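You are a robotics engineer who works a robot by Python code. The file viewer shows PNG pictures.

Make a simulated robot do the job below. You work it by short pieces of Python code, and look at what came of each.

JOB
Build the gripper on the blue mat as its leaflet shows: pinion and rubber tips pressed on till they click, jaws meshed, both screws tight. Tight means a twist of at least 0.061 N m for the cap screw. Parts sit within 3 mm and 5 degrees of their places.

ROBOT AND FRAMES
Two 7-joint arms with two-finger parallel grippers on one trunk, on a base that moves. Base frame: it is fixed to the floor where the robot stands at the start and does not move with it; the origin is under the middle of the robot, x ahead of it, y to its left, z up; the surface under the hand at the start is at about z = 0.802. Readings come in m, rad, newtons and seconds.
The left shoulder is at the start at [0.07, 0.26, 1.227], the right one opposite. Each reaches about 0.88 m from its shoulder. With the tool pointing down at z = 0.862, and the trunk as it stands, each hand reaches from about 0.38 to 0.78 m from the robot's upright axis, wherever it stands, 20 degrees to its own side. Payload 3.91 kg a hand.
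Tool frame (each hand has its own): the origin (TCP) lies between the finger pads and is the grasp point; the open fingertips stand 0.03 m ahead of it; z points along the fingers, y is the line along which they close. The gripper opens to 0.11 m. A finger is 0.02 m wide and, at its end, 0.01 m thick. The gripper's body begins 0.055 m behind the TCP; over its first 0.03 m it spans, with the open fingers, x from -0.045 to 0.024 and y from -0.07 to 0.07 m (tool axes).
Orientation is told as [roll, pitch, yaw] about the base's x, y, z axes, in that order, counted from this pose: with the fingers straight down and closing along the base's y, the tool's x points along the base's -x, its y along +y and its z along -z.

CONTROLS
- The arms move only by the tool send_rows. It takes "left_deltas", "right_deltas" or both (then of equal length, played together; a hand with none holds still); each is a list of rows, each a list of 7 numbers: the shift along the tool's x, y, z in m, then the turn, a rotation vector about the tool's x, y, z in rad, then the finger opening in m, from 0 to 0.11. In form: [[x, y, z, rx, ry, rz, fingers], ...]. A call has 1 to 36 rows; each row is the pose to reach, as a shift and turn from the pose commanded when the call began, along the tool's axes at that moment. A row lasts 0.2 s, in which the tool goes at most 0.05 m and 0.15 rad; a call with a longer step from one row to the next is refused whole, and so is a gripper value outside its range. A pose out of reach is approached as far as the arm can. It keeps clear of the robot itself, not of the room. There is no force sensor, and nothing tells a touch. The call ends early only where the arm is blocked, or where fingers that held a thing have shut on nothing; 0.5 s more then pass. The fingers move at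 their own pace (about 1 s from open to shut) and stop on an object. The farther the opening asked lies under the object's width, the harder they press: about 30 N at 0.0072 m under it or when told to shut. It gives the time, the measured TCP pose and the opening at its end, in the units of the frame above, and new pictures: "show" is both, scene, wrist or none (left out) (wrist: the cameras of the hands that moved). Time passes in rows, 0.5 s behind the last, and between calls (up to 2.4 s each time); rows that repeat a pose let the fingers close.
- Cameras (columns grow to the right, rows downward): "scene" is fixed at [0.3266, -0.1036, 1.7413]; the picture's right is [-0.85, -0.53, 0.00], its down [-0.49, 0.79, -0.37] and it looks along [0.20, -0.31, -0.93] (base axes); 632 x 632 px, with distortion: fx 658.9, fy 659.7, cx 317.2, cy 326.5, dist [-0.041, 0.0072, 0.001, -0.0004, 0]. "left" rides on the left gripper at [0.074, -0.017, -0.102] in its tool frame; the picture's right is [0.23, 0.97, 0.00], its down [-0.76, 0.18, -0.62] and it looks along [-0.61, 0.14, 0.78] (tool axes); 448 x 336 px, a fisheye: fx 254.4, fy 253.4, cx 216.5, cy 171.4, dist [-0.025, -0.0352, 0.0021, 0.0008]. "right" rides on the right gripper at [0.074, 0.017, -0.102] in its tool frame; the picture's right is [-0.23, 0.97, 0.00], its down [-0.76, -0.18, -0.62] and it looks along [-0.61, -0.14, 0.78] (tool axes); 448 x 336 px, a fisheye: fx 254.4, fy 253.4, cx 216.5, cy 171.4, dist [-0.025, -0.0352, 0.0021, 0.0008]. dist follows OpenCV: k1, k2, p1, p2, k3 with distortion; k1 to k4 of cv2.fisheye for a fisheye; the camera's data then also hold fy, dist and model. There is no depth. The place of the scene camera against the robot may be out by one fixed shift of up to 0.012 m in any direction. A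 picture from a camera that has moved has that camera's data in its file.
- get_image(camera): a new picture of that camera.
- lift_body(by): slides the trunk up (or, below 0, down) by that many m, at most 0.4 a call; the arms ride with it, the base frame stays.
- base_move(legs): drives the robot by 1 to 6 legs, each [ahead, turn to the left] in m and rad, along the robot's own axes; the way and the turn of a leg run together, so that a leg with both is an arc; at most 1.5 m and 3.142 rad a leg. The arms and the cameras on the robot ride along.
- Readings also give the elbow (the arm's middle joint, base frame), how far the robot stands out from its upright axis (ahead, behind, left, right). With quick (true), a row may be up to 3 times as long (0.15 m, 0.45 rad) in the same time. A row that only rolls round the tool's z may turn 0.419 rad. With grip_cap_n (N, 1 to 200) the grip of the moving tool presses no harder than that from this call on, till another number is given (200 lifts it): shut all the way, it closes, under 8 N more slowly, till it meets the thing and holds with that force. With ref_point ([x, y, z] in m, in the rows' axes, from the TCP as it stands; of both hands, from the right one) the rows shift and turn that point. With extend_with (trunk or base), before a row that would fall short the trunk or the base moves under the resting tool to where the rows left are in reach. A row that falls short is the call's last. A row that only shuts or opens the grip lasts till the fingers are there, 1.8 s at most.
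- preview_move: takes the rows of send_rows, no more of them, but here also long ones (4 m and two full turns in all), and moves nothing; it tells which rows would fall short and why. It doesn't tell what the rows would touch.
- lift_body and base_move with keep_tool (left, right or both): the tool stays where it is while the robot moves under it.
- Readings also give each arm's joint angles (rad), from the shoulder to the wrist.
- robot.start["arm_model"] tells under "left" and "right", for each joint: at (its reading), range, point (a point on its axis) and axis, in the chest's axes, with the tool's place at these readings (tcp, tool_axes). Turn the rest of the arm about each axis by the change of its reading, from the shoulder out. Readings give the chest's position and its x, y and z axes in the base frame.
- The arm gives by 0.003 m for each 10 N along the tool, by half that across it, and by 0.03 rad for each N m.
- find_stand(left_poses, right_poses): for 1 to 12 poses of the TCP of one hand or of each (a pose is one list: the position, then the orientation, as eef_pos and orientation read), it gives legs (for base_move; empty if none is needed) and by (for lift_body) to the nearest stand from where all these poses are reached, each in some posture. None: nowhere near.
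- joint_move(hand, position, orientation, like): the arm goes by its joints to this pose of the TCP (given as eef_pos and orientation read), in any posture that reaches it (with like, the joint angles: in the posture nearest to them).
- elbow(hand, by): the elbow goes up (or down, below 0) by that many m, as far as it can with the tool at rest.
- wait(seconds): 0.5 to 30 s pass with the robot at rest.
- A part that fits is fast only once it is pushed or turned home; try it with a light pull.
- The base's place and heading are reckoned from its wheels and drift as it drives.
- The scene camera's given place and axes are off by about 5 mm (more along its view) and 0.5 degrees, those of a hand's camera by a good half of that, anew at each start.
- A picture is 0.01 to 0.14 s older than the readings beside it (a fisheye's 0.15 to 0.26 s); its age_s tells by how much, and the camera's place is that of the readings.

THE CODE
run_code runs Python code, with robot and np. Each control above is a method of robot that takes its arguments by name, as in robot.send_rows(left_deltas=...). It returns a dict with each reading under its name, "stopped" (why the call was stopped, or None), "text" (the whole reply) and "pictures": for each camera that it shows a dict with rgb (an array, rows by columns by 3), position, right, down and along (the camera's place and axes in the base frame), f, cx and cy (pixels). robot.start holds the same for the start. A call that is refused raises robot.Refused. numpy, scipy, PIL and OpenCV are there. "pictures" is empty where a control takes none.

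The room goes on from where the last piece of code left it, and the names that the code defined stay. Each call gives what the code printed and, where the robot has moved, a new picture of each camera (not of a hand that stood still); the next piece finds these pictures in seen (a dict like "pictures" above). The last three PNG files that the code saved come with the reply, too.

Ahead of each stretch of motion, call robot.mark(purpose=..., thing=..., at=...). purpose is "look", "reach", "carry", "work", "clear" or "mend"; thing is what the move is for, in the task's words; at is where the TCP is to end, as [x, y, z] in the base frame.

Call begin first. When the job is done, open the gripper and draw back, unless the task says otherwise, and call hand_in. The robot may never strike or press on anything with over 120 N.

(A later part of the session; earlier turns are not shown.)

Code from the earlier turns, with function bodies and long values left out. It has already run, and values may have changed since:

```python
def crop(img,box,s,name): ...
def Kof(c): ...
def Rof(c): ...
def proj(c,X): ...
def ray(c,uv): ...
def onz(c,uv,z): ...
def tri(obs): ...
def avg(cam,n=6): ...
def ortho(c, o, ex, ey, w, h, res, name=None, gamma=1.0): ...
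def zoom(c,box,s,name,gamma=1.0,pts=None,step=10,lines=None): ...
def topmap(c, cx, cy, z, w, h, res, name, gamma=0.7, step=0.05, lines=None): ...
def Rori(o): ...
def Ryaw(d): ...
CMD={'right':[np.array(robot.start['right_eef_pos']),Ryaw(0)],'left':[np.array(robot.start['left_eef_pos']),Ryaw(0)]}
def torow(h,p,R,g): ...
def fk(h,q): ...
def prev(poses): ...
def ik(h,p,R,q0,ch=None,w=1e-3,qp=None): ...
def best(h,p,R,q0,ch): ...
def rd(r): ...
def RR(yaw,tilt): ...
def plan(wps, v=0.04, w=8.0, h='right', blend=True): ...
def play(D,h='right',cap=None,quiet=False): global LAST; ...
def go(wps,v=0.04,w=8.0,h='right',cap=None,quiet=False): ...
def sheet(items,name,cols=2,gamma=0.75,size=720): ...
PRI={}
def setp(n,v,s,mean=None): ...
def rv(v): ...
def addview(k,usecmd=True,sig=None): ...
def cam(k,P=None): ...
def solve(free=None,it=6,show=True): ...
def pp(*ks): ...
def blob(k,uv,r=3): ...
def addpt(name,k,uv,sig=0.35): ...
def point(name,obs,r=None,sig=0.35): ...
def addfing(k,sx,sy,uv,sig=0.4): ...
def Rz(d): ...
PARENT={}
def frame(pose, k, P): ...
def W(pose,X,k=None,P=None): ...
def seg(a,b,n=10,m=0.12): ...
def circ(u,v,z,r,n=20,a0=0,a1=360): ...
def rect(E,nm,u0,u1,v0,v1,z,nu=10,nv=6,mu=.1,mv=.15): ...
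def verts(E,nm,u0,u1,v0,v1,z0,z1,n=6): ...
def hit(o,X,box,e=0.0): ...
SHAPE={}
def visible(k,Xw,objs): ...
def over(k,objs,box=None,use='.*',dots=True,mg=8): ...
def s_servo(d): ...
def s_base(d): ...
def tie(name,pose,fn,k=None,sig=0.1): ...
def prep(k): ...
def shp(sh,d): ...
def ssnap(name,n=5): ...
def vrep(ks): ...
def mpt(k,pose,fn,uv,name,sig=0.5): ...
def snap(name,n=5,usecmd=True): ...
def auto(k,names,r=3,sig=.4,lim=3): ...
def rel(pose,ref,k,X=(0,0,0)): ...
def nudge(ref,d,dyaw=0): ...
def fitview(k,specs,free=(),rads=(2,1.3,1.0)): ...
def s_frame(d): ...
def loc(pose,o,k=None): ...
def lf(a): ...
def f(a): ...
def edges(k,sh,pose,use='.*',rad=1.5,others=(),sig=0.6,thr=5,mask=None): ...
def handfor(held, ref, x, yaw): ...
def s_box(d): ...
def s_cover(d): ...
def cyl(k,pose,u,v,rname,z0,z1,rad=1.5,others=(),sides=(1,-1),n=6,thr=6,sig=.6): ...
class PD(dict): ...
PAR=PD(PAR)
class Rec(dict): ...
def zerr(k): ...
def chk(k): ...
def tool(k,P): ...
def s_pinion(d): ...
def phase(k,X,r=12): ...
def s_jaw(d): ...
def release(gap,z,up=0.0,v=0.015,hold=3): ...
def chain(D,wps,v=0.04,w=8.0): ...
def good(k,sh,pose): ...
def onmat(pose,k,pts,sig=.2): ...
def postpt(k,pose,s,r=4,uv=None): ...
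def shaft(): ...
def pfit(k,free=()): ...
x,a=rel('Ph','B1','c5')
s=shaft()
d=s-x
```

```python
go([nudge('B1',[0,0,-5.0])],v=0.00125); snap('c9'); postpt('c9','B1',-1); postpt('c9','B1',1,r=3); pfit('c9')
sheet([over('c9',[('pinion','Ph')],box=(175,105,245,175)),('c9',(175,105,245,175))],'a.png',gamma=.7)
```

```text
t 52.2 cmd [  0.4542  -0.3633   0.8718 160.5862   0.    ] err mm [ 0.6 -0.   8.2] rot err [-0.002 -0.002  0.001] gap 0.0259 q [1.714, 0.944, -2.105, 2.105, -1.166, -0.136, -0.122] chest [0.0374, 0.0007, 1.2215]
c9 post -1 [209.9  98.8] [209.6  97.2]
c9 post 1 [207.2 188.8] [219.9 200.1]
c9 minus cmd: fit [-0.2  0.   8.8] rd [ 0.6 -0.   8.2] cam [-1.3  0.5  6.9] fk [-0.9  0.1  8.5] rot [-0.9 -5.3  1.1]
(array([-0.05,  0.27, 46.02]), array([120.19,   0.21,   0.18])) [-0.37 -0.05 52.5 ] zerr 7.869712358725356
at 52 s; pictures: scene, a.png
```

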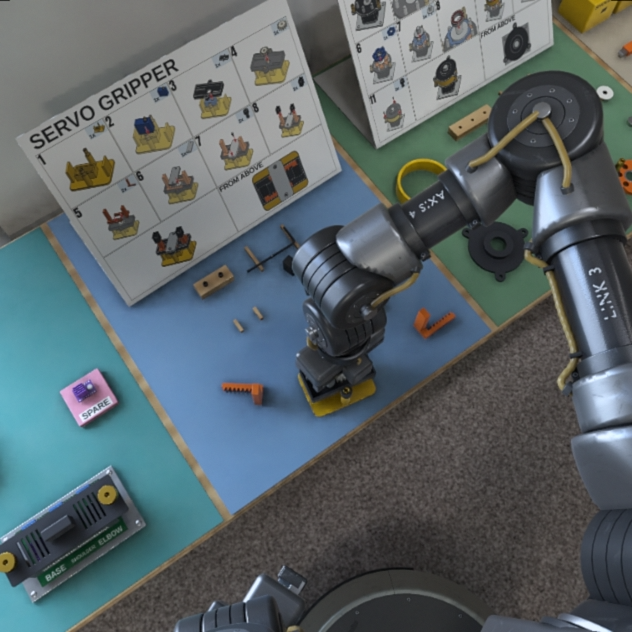

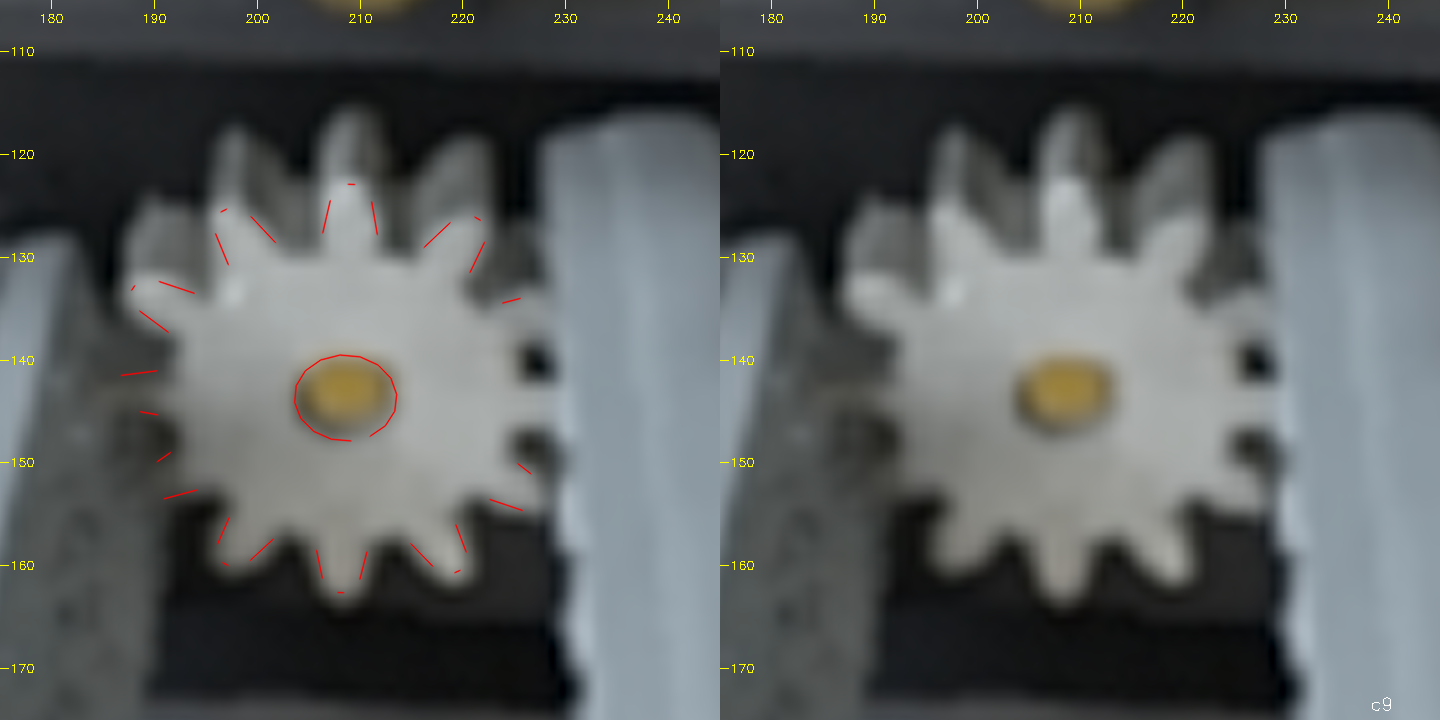

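```python
_sf=s_frame
def s_frame2(d):
    E,B=_sf(d); L,Wd,H,tu,tv,eh,er,ei,fl,hr=d
    rect(E,'flo',-L/2+tu,L/2-tu,-Wd/2+tv,Wd/2-tv,fl,24,10,.04,.08)
    return E,B
SHAPE['frame']=s_frame2; PAR['frame'][8]=4; PAR['frame'][9]=7
for k,po in (('b2','F0'),('b4','F0'),('c4','Fb')): edges(k,'frame',po,'top.*|in.*|ear.*|eh.*|hole|flou-' if k!='c4' else '(top|in|bot|ear).*|hole',1.3,thr=3,others=[('pinion','Ph')] if k=='c4' else [])
solve(it=3); pp('frame','base','pinion','servo'); print(rel('Ph','B1','c9'))
go([nudge('B1',[0,0,7.5]),nudge('B1',[0,0,11.3])],v=[0.004,0.0013]); snap('c10')
setp('Fb2',PAR['Fb'],[.4,.4,3,.5,1,1]); PARENT['Fb2']='B1'; postpt('c10','B1',-1); postpt('c10','B1',1,r=3)
fitview('c10',[('jaw','J1','.*',dict(sig=.8)),('jaw','J2','.*',dict(sig=.8)),('base','B1','plt.*|postM'),('frame','Fb2','(top|in|bot|ear).*'),('pinion','Ph',None)],['Fb2'],rads=(2.2,1.8,1.4,1.0)); vrep(['c10']); print(rel('Ph','B1','c10')); pp('Fb2')
sheet([('c9',(175,75,245,175)),('c10',(175,75,245,175)),over('c10',[('pinion','Ph'),('frame','Fb2'),('base','B1')])],'a.png',gamma=.7)
```

```text
rms 0.35 n 8137
frame [100.23  48.99  14.25   2.85   2.97  14.2    7.92   4.72   4.53   6.94] +- [0.13 0.08 0.12 0.04 0.04 0.14 0.04 0.04 0.21 0.07]
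base [100.62  76.58   4.15   9.88  41.17  21.31   2.67  25.24  43.61   4.65  16.02  41.95  30.17  58.23   4.36] +- [0.15 0.12 0.21 0.08 0.16 0.14 0.08 0.26 0.07 0.06 0.07 0.2  0.07 0.19 0.05]
pinion [ 8.91 13.68  9.6   0.93  1.66  2.89] +- [0.2  0.07 0.   0.08 0.08 0.05]
servo [39.29 19.63 35.81 10.09 47.19  2.9 ] +- [0.15 0.1  0.23 0.26 0.39 2.  ]
(array([-0.07,  0.34, 45.94]), array([120.21,   0.17,   0.21]))
t 53.4 cmd [  0.4542  -0.3633   0.8831 160.5862   0.    ] err mm [ 1.4 -0.9 -1.2] rot err [ 0.001 -0.     0.001] gap 0.0259 q [1.721, 0.948, -2.1, 2.112, -1.173, -0.131, -0.119] chest [0.0414, -0.0004, 1.2225]
c10 post -1 [208.8  96.5] [209.4  96.6]
c10 post 1 [206.3 184.3] [206.9 185.8]
c10 minus cmd: fit [ 0.1 -0.3 -2.3] rd [ 1.4 -0.9 -1.2] cam [-1.1 -1.3 -0.4] fk [ 2.4 -0.4  0.6] rot [ 2.  -2.2  1.3]
(array([-0.16,  0.11, 46.43]), array([120.22,   0.02,   0.04]))
Fb2 [ 0.01  0.33 41.95 -0.08 -0.08 -0.06] +- [0.1  0.13 0.19 0.12 0.26 0.24]
at 53 s; pictures: scene, a.png
```

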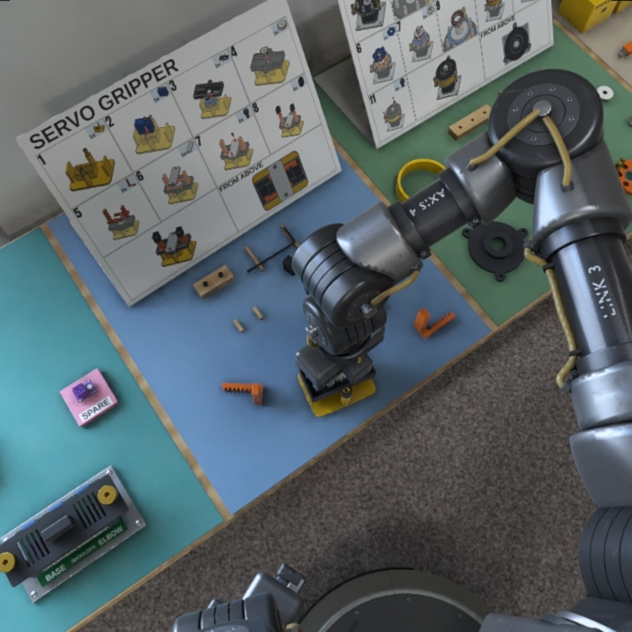

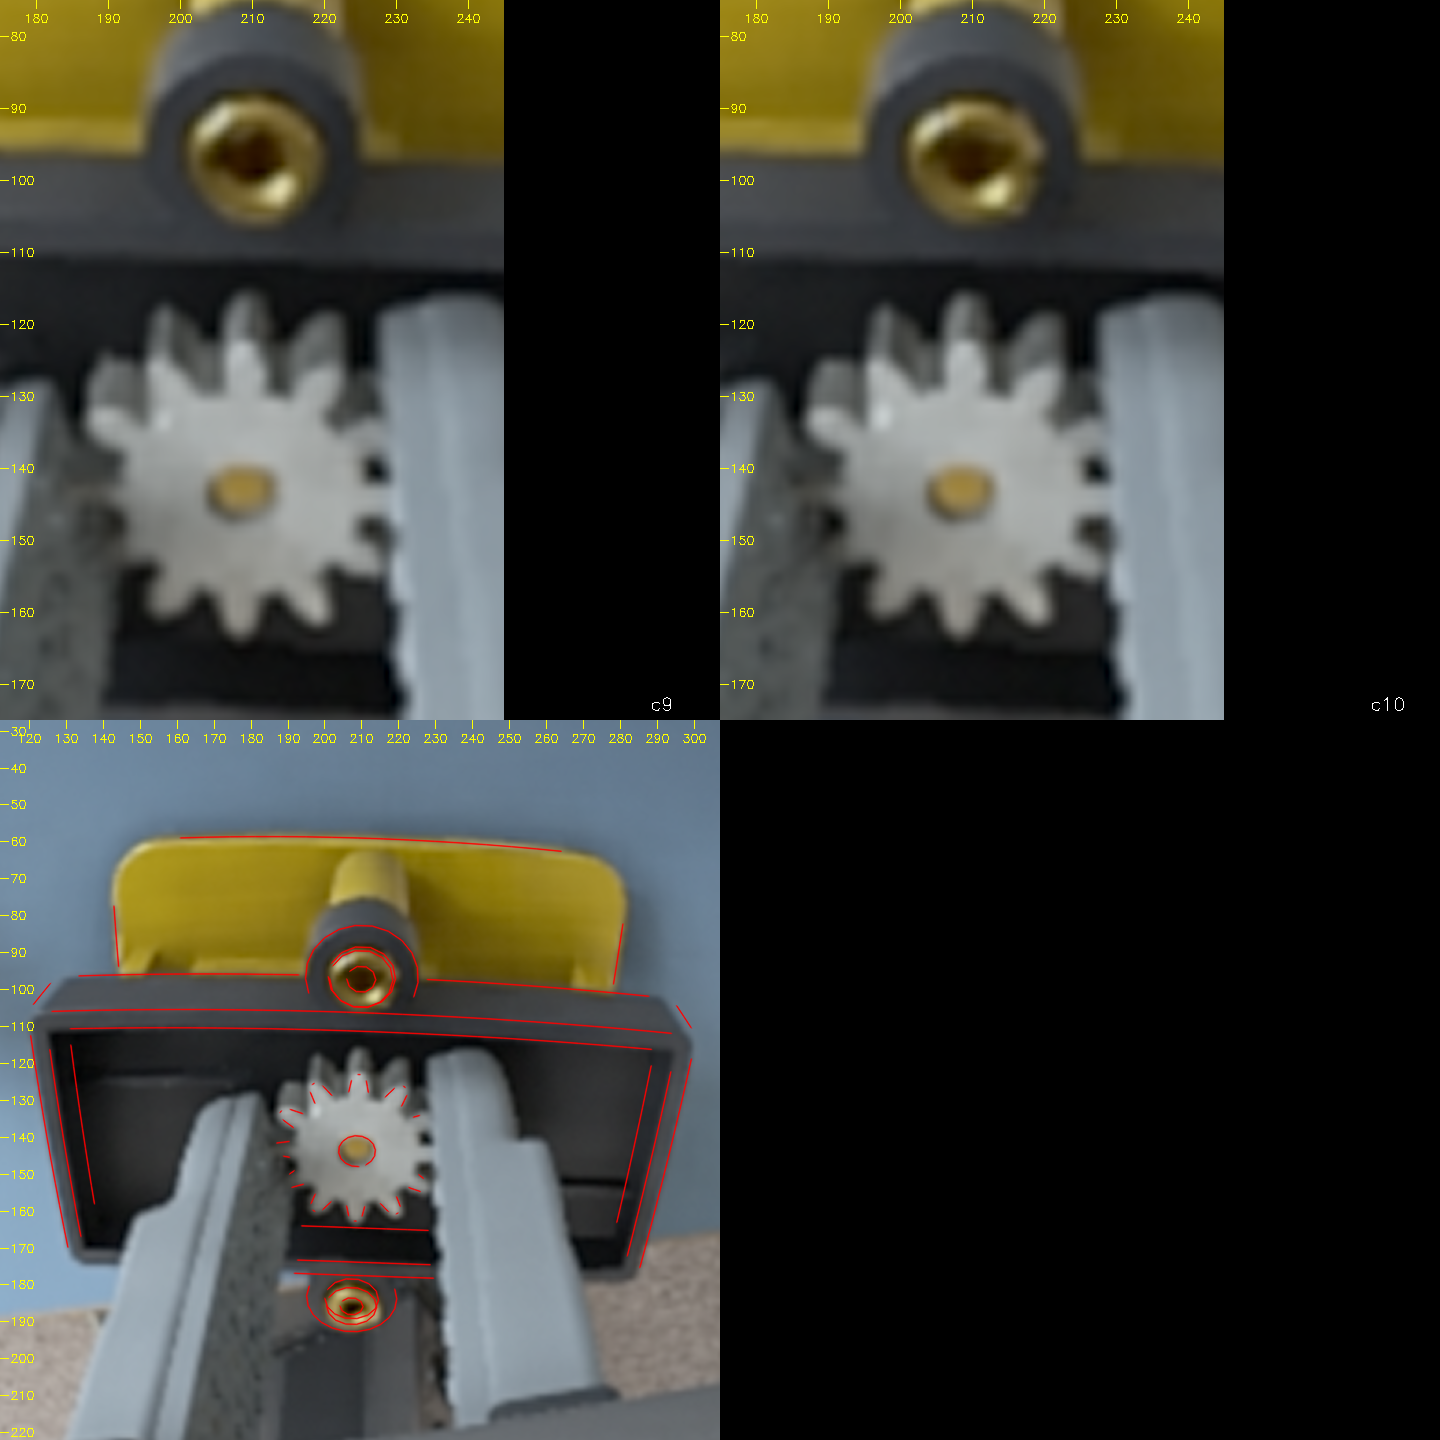

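```python
go([nudge('B1',[0,0,2.2])],v=0.0011); snap('c11')
setp('Fb3',PAR['Fb']+[0,0,1.5,0,0,0],[.4,.4,3,.5,1,1]); PARENT['Fb3']='B1'; postpt('c11','B1',-1); postpt('c11','B1',1,r=3)
fitview('c11',[('jaw','J1','.*',dict(sig=.8)),('jaw','J2','.*',dict(sig=.8)),('base','B1','plt.*'),('frame','Fb3','(top|in|bot|ear).*'),('pinion','Ph',None)],['Fb3'],rads=(2.2,1.8,1.4,1.0)); vrep(['c11']); print(rel('Ph','B1','c11')); pp('Fb3')
sheet([('c10',(160,75,260,175)),('c11',(160,75,260,175)),over('c11',[('pinion','Ph'),('frame','Fb3'),('base','B1')])],'a.png',gamma=.7)
```

```text
t 54.2 cmd [  0.4542  -0.3633   0.8853 160.5862   0.    ] err mm [-0.8 -0.1 -1. ] rot err [ 0.001 -0.     0.001] gap 0.0259 q [1.726, 0.949, -2.098, 2.117, -1.178, -0.126, -0.115] chest [0.0413, -0.0002, 1.2226]
c11 post -1 [209.6  93.3] [209.9  93.6]
c11 post 1 [207.  180.8] [206.2 179.9]
c11 minus cmd: fit [-0.3 -0.1 -1.2] rd [-0.8 -0.1 -1. ] cam [-0.3 -0.1  0.1] fk [1.6 0.1 0.9] rot [ 2.3 -3.9  1.4]
(array([-0.16,  0.49, 49.7 ]), array([120.22,   0.12,   0.01]))
Fb3 [-0.17  0.44 45.03  0.06  0.25 -0.21] +- [0.13 0.13 0.19 0.12 0.25 0.25]
at 54 s; pictures: scene, a.png
```

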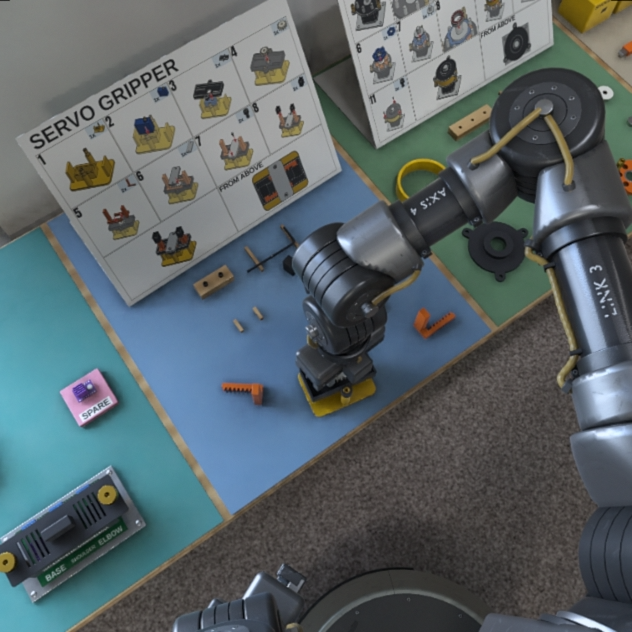

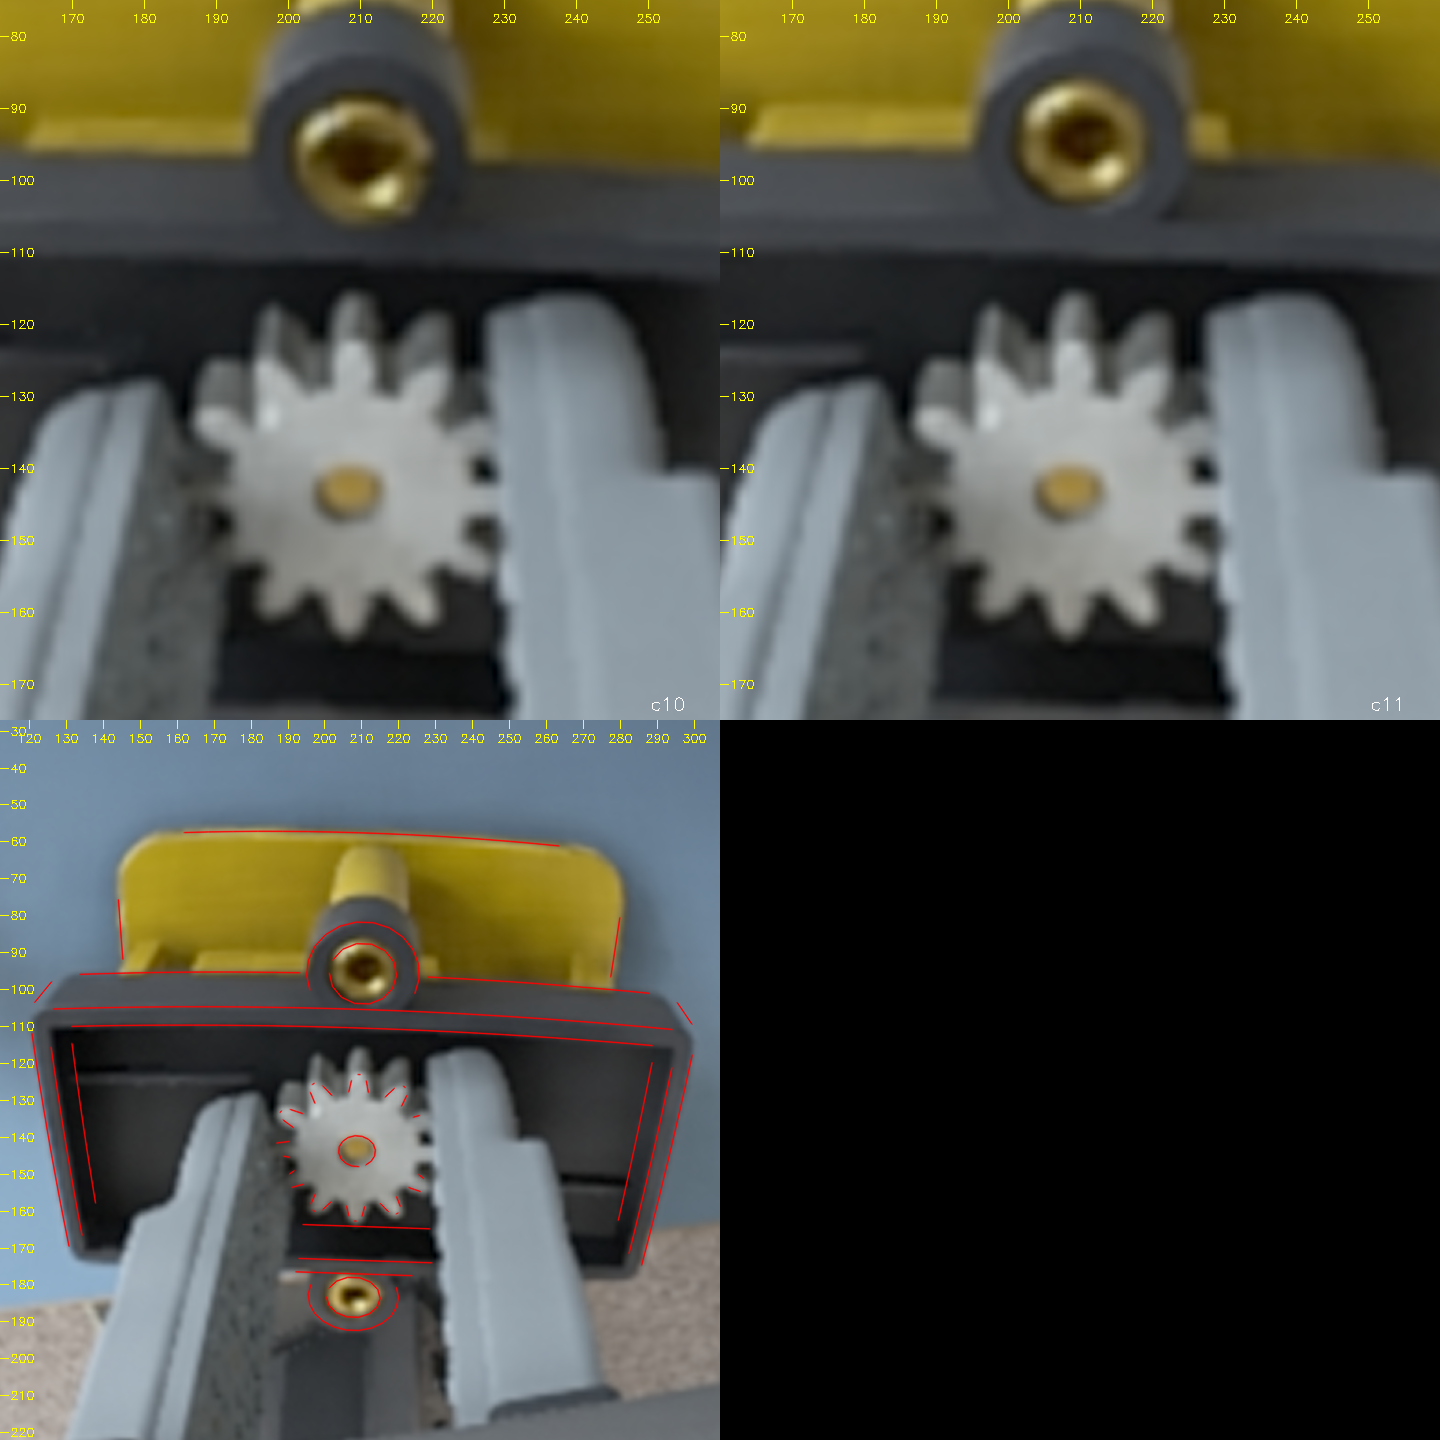

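```python
p=CMD['right'][0].copy()
robot.mark(purpose='clear',thing='pinion',at=[p[0],p[1],0.912])
D=plan([nudge('B1',[0,-0.1,-5.0])],v=0.0017); s=D[-1].copy(); s[4]=0.036; D=np.vstack([D,s,s]); D=chain(D,[(None,None,0.912)],v=0.012)
play(D); snap('d1')
g=W('J1',[0,0,48]); yw=PAR['J1'][3]
robot.mark(purpose='reach',thing='jaw',at=g.tolist())
go([(p[0]+0.012,p[1]+0.012,0.917,168),(g[0]-0.002,g[1]-0.002,0.91,yw,0.034),(g[0],g[1],0.897,yw,0.034)],v=[0.02,0.03,0.008]); snap('d2')
fitview('d2',[('jaw','J1','.*',dict(sig=.8))]); vrep(['d2']); n,res=good('d2','jaw','J1')
its=[over('d1',[('frame','Fb'),('base','B1')]),over('d2',[('jaw','J1')])]
if n>70 and res<.45:
    go([(g[0],g[1],g[2]+0.006,yw,0.03),(g[0],g[1],g[2],yw,0.03)],v=[0.014,0.005]); snap('d3')
    fitview('d3',[('jaw','J1','.*',dict(sig=.8))]); vrep(['d3']); n,res=good('d3','jaw','J1'); its.append(over('d3',[('jaw','J1')]))
    if n>70 and res<.45:
        go([(None,None,None,None,0.0)],cap=25); snap('d4')
        PARENT['Jh']='hand'; setp('Jh',[0,0,-48,0,0,0],[2,.7,1.5,2,.5,1]); its.append(over('d4',[('jaw','Jh')]))
sheet(its,'a.png',gamma=.7)
```

```text
t 56.7 cmd [  0.4543  -0.3633   0.912  160.5862   0.036 ] err mm [-0.6  0.5 -0.3] rot err [ 0.    -0.002  0.001] gap 0.0359 q [1.81, 0.955, -2.107, 2.157, -1.21, -0.07, -0.082] chest [0.0412, -0.0001, 1.2226]
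t 58.9 cmd [  0.5384  -0.2802   0.897  209.3413   0.034 ] err mm [0.2 0.4 0. ] rot err [-0.001  0.005 -0.006] gap 0.0359 q [1.745, 0.632, -2.093, 1.855, -1.133, 0.024, -0.887] chest [0.0413, -0.0, 1.2229]
d2 minus cmd: fit [-0.2  0.  -0.1] rd [0.2 0.4 0. ] cam [-1.7 -0.1  0.9] fk [1.3 0.3 1. ] rot [ 0.3  2.5 -2.1]
('e', 'd2', 'jaw', 'J1') 135 0.22
t 60.2 cmd [  0.5384  -0.2802   0.8494 209.3413   0.03  ] err mm [ 1.  -0.5 -1.1] rot err [0.001 0.003 0.002] gap 0.032 q [1.642, 0.613, -2.112, 1.785, -1.072, -0.04, -0.941] chest [0.0413, -0.0002, 1.2229]
d3 minus cmd: fit [0.7 0.1 0.4] rd [ 1.  -0.5 -1.1] cam [-0.3 -0.4 -0.5] fk [ 1.3 -0.1  0.6] rot [2.7 0.2 8.9]
('e', 'd3', 'jaw', 'J1') 125 0.24
t 61.2 cmd [  0.5384  -0.2802   0.8494 209.3413   0.    ] err mm [0.8 0.1 0.4] rot err [0.002 0.003 0.002] gap 0.0152 q [1.644, 0.614, -2.11, 1.785, -1.072, -0.04, -0.942] chest [0.0412, -0.0001, 1.2229]
at 61 s; pictures: scene, right, a.png
```

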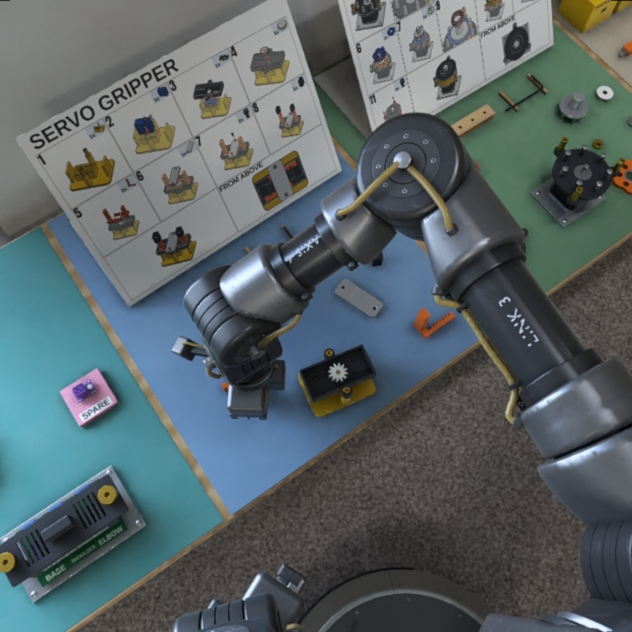

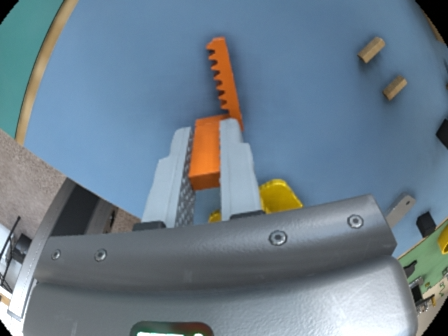

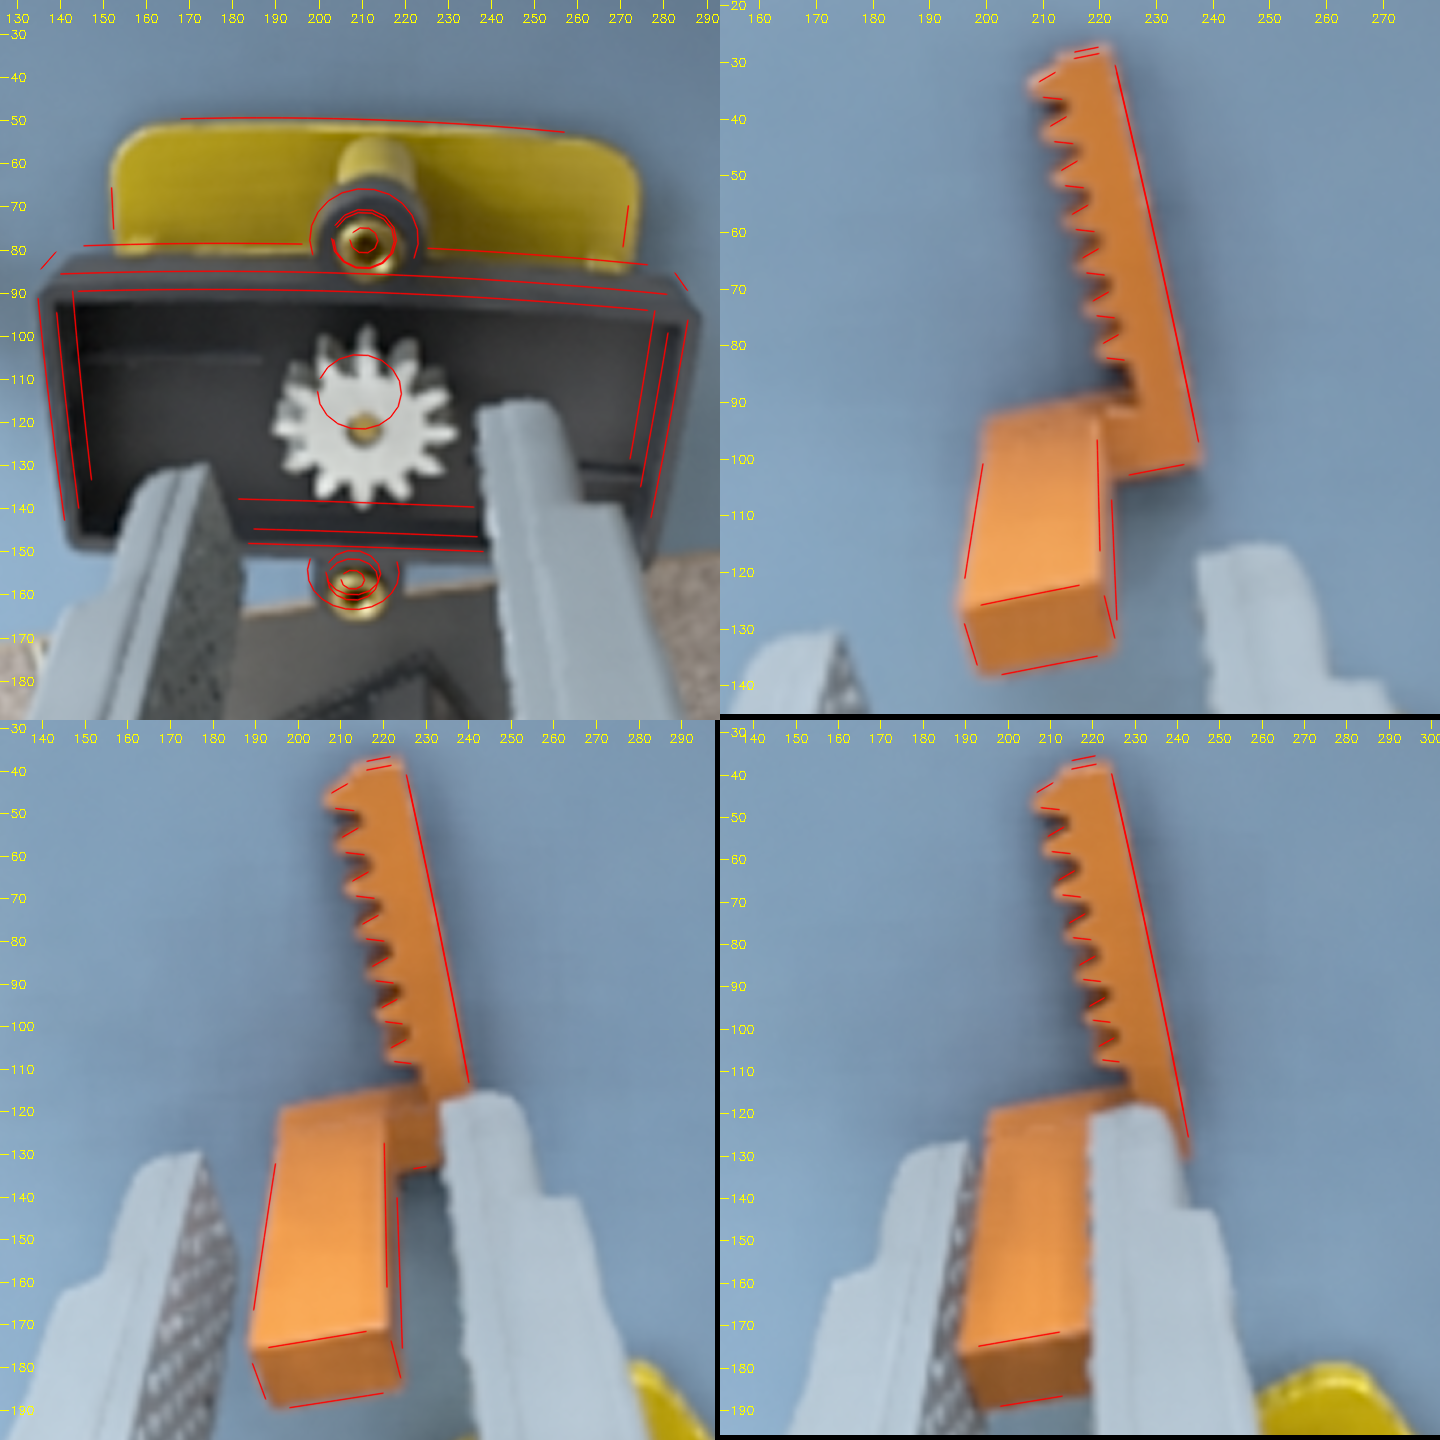

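```python
onmat('Jh','d4',[[-50,18,0],[0,18,0],[0,-7,0]],.3)
fitview('d4',[('jaw','Jh','.*',dict(sig=.7))],['Jh'])
NB=[1]
def newbase(s=1.0,ya=1.0):
    i=NB[0]; j=i+1; NB[0]=j
    setp('B%d'%j,PAR['B%d'%i],[s,s,1e-4,ya,1e-4,1e-4])
    setp('FR%d'%j,PAR.get('FR%d'%i,PAR['Fb']),[.3,.3,.05,.3,1e-4,1e-4]); PARENT['FR%d'%j]='B%d'%j
    setp('PN%d'%j,PAR.get('PN%d'%i,[-.1,.2,46.3,0.2,0,0]),[.3,.3,.2,1.5,1e-4,1e-4]); PARENT['PN%d'%j]='B%d'%j
    return 'B%d'%j,'FR%d'%j,'PN%d'%j
B,FR,PN=newbase()
mpt('d1',B,lambda P:[0,-P['base'][12],P['base'][13]],blob('d1',(210.5,79.7),4),'p1',.45); mpt('d1',B,lambda P:[0,P['base'][12],P['base'][13]],blob('d1',(208.5,160.3),3),'p2',.45); solve(['v_d1',B])
fitview('d1',[('jaw','J1','.*',dict(sig=.8)),('jaw','J2','.*',dict(sig=.8)),('base',B,'plt.*'),('frame',FR,'(top|in|bot|ear).*'),('pinion',PN,'(fa|fb|t)(0|1|2|3|4|5|6)',dict(thr=12))],[B,FR,PN],rads=(2.2,1.8,1.4,1.0)); vrep(['d1'])
solve(it=3); pp(B,FR,PN,'Jh','jaw','mat','he')
UJ=-PAR['jaw'][8]+3.5*2*np.pi; print('UJ',UJ)
t=handfor('Jh',FR,[-UJ,0,14.3+4],180); print(t)
robot.mark(purpose='carry',thing='jaw',at=list(handfor('Jh',FR,[-UJ,0,4.5],180)[:3]))
go([(g[0],g[1],0.89),(g[0]-0.012,g[1]-0.012,0.925,yw+4),(t[0]+0.006,t[1]+0.007,0.93,t[3]),(t[0],t[1],0.925,t[3]),t],v=[0.025,0.03,0.035,0.02,0.005]); snap('d5')
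def jfit(k,jh,free=(),extra=()):
    fitview(k,[('base',B,'plt.*|post.'),('frame',FR,'(top|in|bot|ear).*'),('pinion',PN,'.*',dict(thr=12,sig=.8)),('jaw',jh,'.*',dict(sig=.8)),('cover','C0','top.*',dict(sig=1.))]+list(extra),free,rads=(2,1.4,1.0)); vrep([k])
    print('jaw in frame',rel(jh,FR,k),'back ends',rel(jh,FR,k,[5,PAR['jaw'][3],0])[0],rel(jh,FR,k,[-55,PAR['jaw'][3],0])[0],'gap',rel(jh,FR,k,[-UJ,12,0])[0],'teeth',rel(PN,FR,k,[0,12,0])[0],rel(PN,FR,k,[0,-12,0])[0],'zerr',round(zerr(k),1))
jfit('d5','Jh')
sheet([over('d5',[('frame',FR),('base',B),('pinion',PN),('jaw','Jh')]),('d5',(150,25,280,155))],'a.png',gamma=.7)
```

```text
rms 1.3 n 4
d1 minus cmd: fit [-0.5  0.5 -4. ] rd [-0.6  0.5 -0.3] cam [-2.  -0.7  1. ] fk [1.  0.5 1.6] rot [ 3.1 -3.   1.2]
rms 0.35 n 9707
B2 [ 453.59 -362.74    0.     55.61    0.      0.  ] +- [0.23 0.24 0.   0.21 0.   0.  ]
FR2 [-0.25  0.31 41.71  0.01  0.    0.  ] +- [0.14 0.14 0.05 0.2  0.   0.  ]
PN2 [-0.25  0.45 46.36  0.23  0.    0.  ] +- [0.16 0.18 0.19 0.5  0.   0.  ]
Jh [  0.62   0.03 -48.01  -0.17   0.05  -0.13] +- [0.22 0.16 0.58 0.25 0.38 0.3 ]
jaw [  9.12  15.66  57.85  20.88  14.51  10.01   8.88 -55.27 -14.38] +- [0.06 0.05 0.1  0.05 0.05 0.05 0.1  0.13 0.07]
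mat [801.56] +- [0.48]
he [  0.8    4.64   1.04  -1.38  -0.89 -12.23] +- [0.18 0.16 0.51 1.4  1.46 1.54]
UJ 36.37221451557147
(np.float64(0.432978442196558), np.float64(-0.3922541686766349), np.float64(0.90958484666138), np.float64(235.7851677277423))
t 63.8 cmd [  0.433   -0.3923   0.9096 235.7852   0.    ] err mm [1.3 0.9 0.2] rot err [-0.001  0.001  0.001] gap 0.0152 q [1.859, 1.045, -2.183, 2.19, -1.196, -0.086, -1.459] chest [0.0414, -0.0002, 1.2222]
d5 minus cmd: fit [-0.   0.4  0.4] rd [1.3 0.9 0.2] cam [-1.  -0.9 -0.2] fk [ 1.6 -0.1  0.7] rot [-2.1  1.2  0.3]
jaw in frame (array([-36.19,   0.2 ,  18.74]), array([-179.98,   -0.27,    0.06])) back ends [-41.19 -20.69  18.79] [ 18.81 -20.67  18.51] gap [  0.18 -11.79  18.58] teeth [-0.05 12.14  4.65] [  0.04 -11.85   4.65] zerr 0.2
at 64 s; pictures: scene, right, a.png
```

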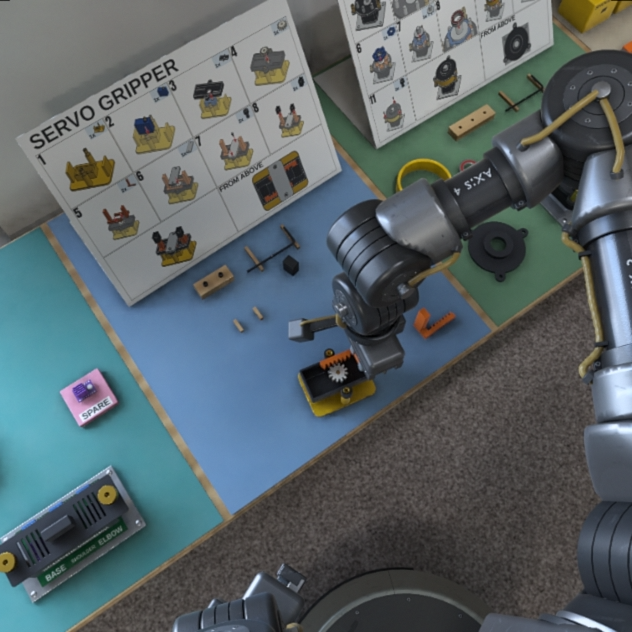

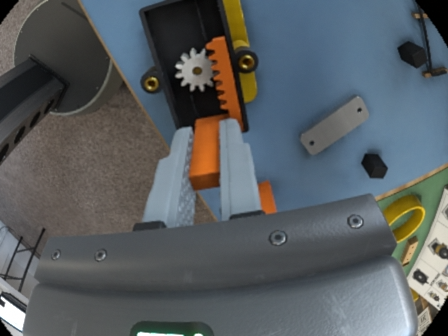

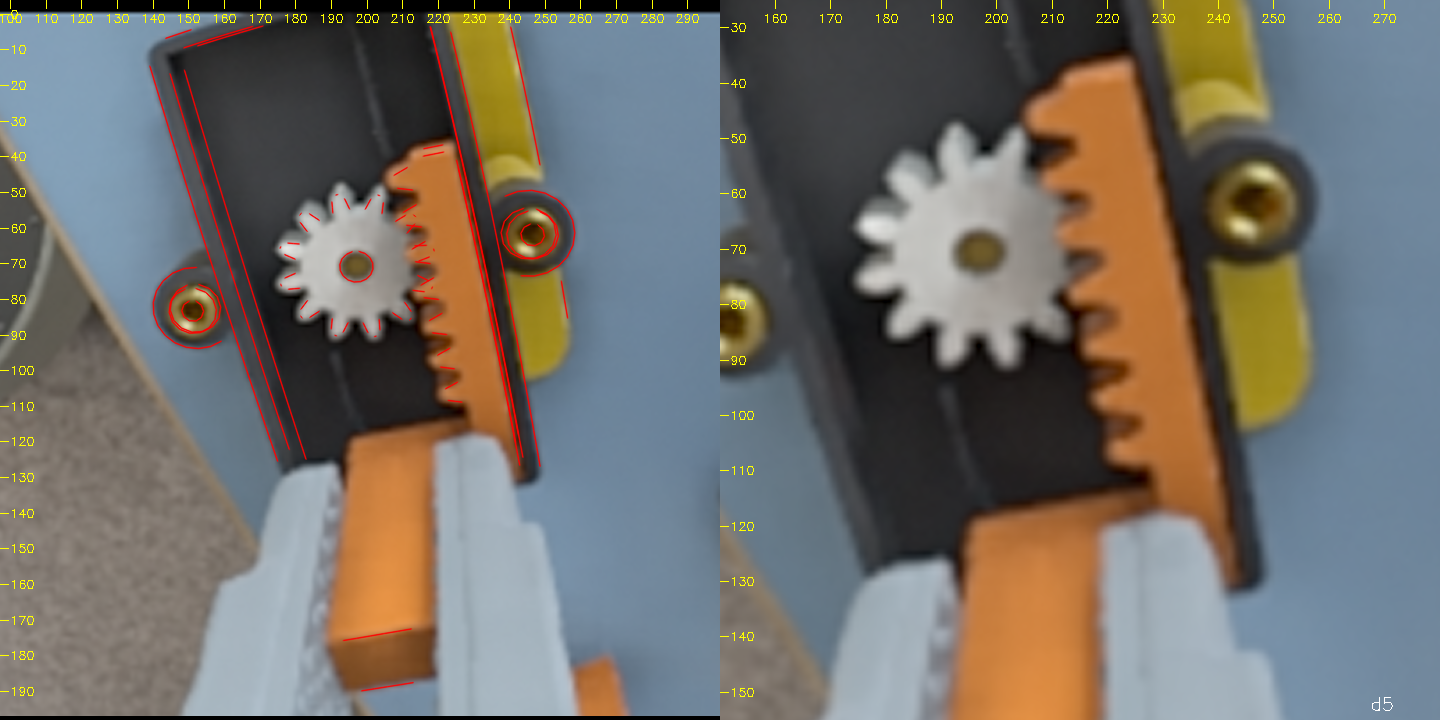

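```python
for k in ('b1','d1','c10','c11'): PRI['v_'+k][1][:]=[1.5,1.5,4,6,6,8]
go([nudge(FR,[-0.1,-0.1,-6.5])],v=0.0016); snap('d6'); jfit('d6','Jh'); its=[('d6',(150,25,280,155))]
z=rel('Jh',FR,'d6')[0][2]
if zerr('d6')<1.0 and z<12.9:
    go([nudge(FR,[0,0,4.2-z])],v=0.002); snap('d7'); jfit('d7','Jh'); its.append(('d7',(150,25,280,155)))
sheet(its,'a.png',gamma=.7)
```

```text
t 65.0 cmd [  0.433   -0.3924   0.9031 235.7852   0.    ] err mm [-0.5 -0.2  0.3] rot err [-0.001 -0.     0.001] gap 0.0152 q [1.861, 1.037, -2.211, 2.185, -1.169, -0.098, -1.464] chest [0.0412, -0.0003, 1.2221]
d6 minus cmd: fit [ 0.1 -0.2  1.2] rd [-0.5 -0.2  0.3] cam [-0.7 -1.1  1.1] fk [1.7 0.5 2. ] rot [-1.6 -0.3 -0.3]
jaw in frame (array([-36.68,  -0.34,  13.01]), array([179.98,  -0.2 ,   0.12])) back ends [-41.69 -21.22  13.07] [ 18.31 -21.24  12.87] gap [ -0.31 -12.35  12.91] teeth [-0.05 12.14  4.65] [  0.04 -11.85   4.65] zerr 1.1
at 65 s; pictures: scene, right, a.png
```

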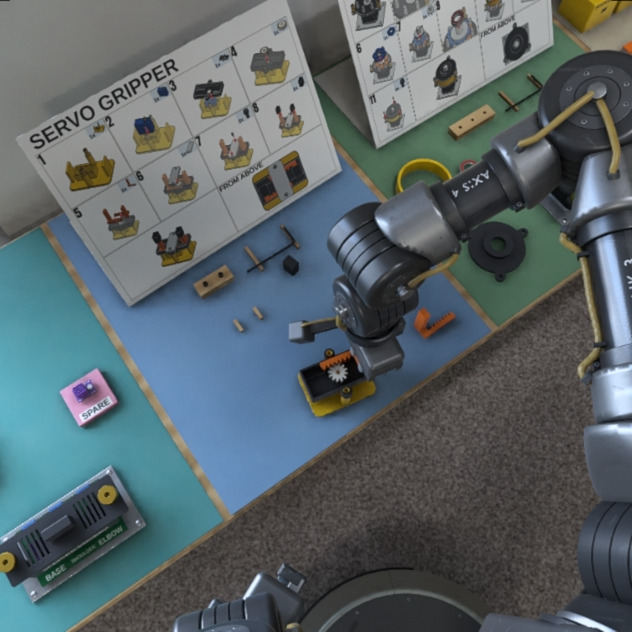

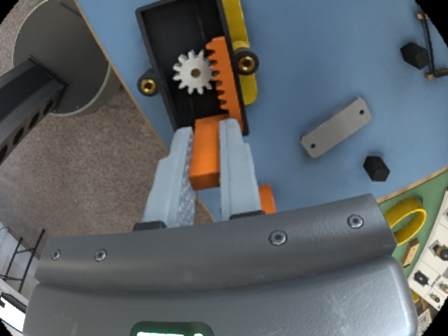

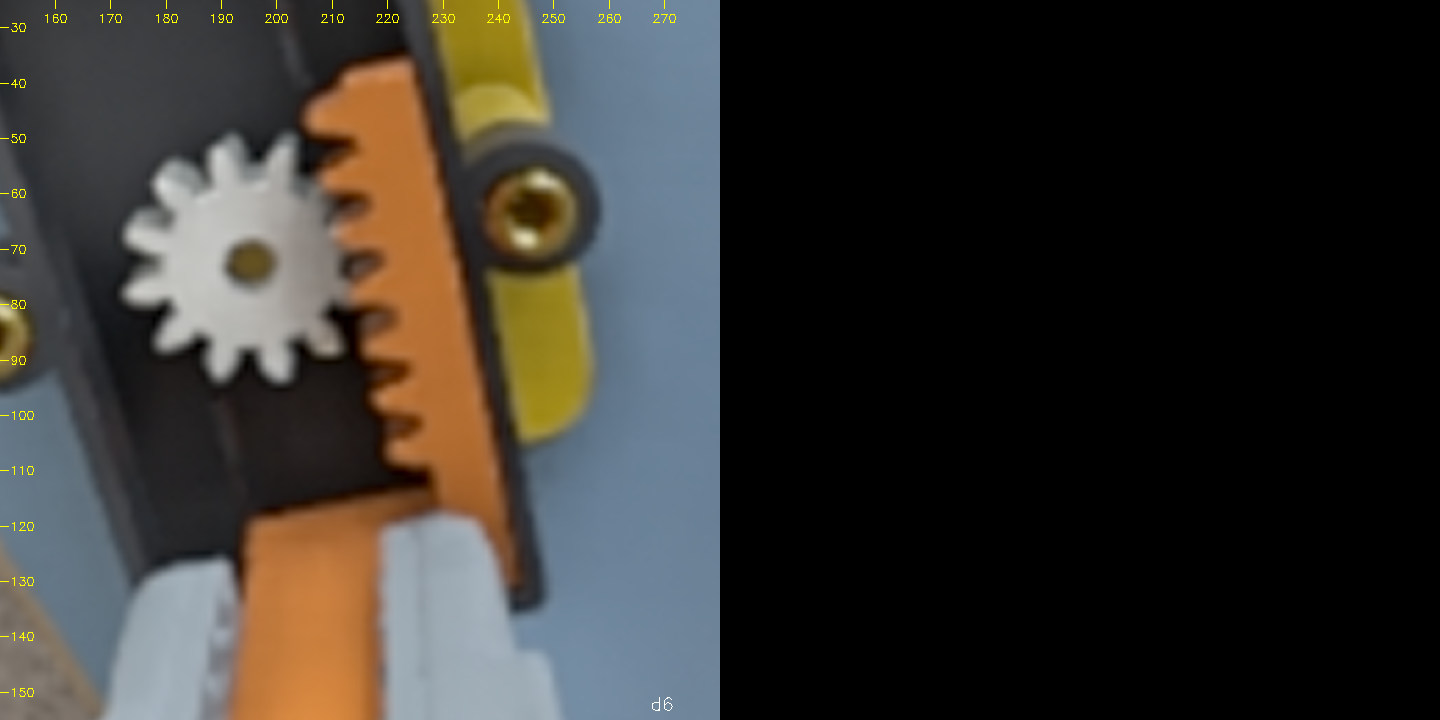

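```python
go([nudge(FR,[0.35,0.35,-0.2]),nudge(FR,[0.35,0.35,-1.8])],v=[0.0003,0.0008]); snap('d7'); jfit('d7','Jh'); its=[('d7',(150,25,280,155))]
z=rel('Jh',FR,'d7')[0][2]
if z<12.2:
    go([nudge(FR,[0,0,4.2-z])],v=0.002); snap('d8'); jfit('d8','Jh'); its.append(('d8',(150,25,280,155)))
sheet(its,'a.png',gamma=.7)
```

```text
t 66.0 cmd [  0.4329  -0.3919   0.9013 235.7852   0.    ] err mm [ 0.6 -0.3 -0.2] rot err [-0.001  0.001  0.001] gap 0.0152 q [1.855, 1.037, -2.213, 2.182, -1.166, -0.099, -1.466] chest [0.0413, -0.0003, 1.2221]
d7 minus cmd: fit [-0.4  0.4  0.5] rd [ 0.6 -0.3 -0.2] cam [ 0.  -0.7 -0.3] fk [ 0.7 -0.4  1.3] rot [-2.   0.9 -0.6]
jaw in frame (array([-36.14,   0.74,  10.5 ]), array([179.97,  -0.25,   0.07])) back ends [-41.15 -20.14  10.55] [ 18.85 -20.17  10.29] gap [  0.23 -11.28  10.36] teeth [-0.05 12.14  4.65] [  0.04 -11.85   4.65] zerr 0.3
t 67.3 cmd [  0.4329  -0.3919   0.895  235.7852   0.    ] err mm [-0.5  0.4  0. ] rot err [ 0.    -0.001  0.001] gap 0.0152 q [1.813, 1.04, -2.183, 2.171, -1.169, -0.119, -1.477] chest [0.0399, 0.0002, 1.2244]
d8 minus cmd: fit [-0.3  0.1  0.8] rd [-0.5  0.4  0. ] cam [-1.2 -0.6  1.6] fk [0.3 0.6 2.7] rot [-3.3 -1.1  2.9]
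jaw in frame (array([-36.28,   0.47,   4.55]), array([-179.83,   -0.25,    0.21])) back ends [-41.22 -20.43   4.65] [ 18.78 -20.26   4.39] gap [  0.12 -11.43   4.44] teeth [-0.05 12.14  4.65] [  0.04 -11.85   4.65] zerr 1.4
at 67 s; pictures: scene, right, a.png
```

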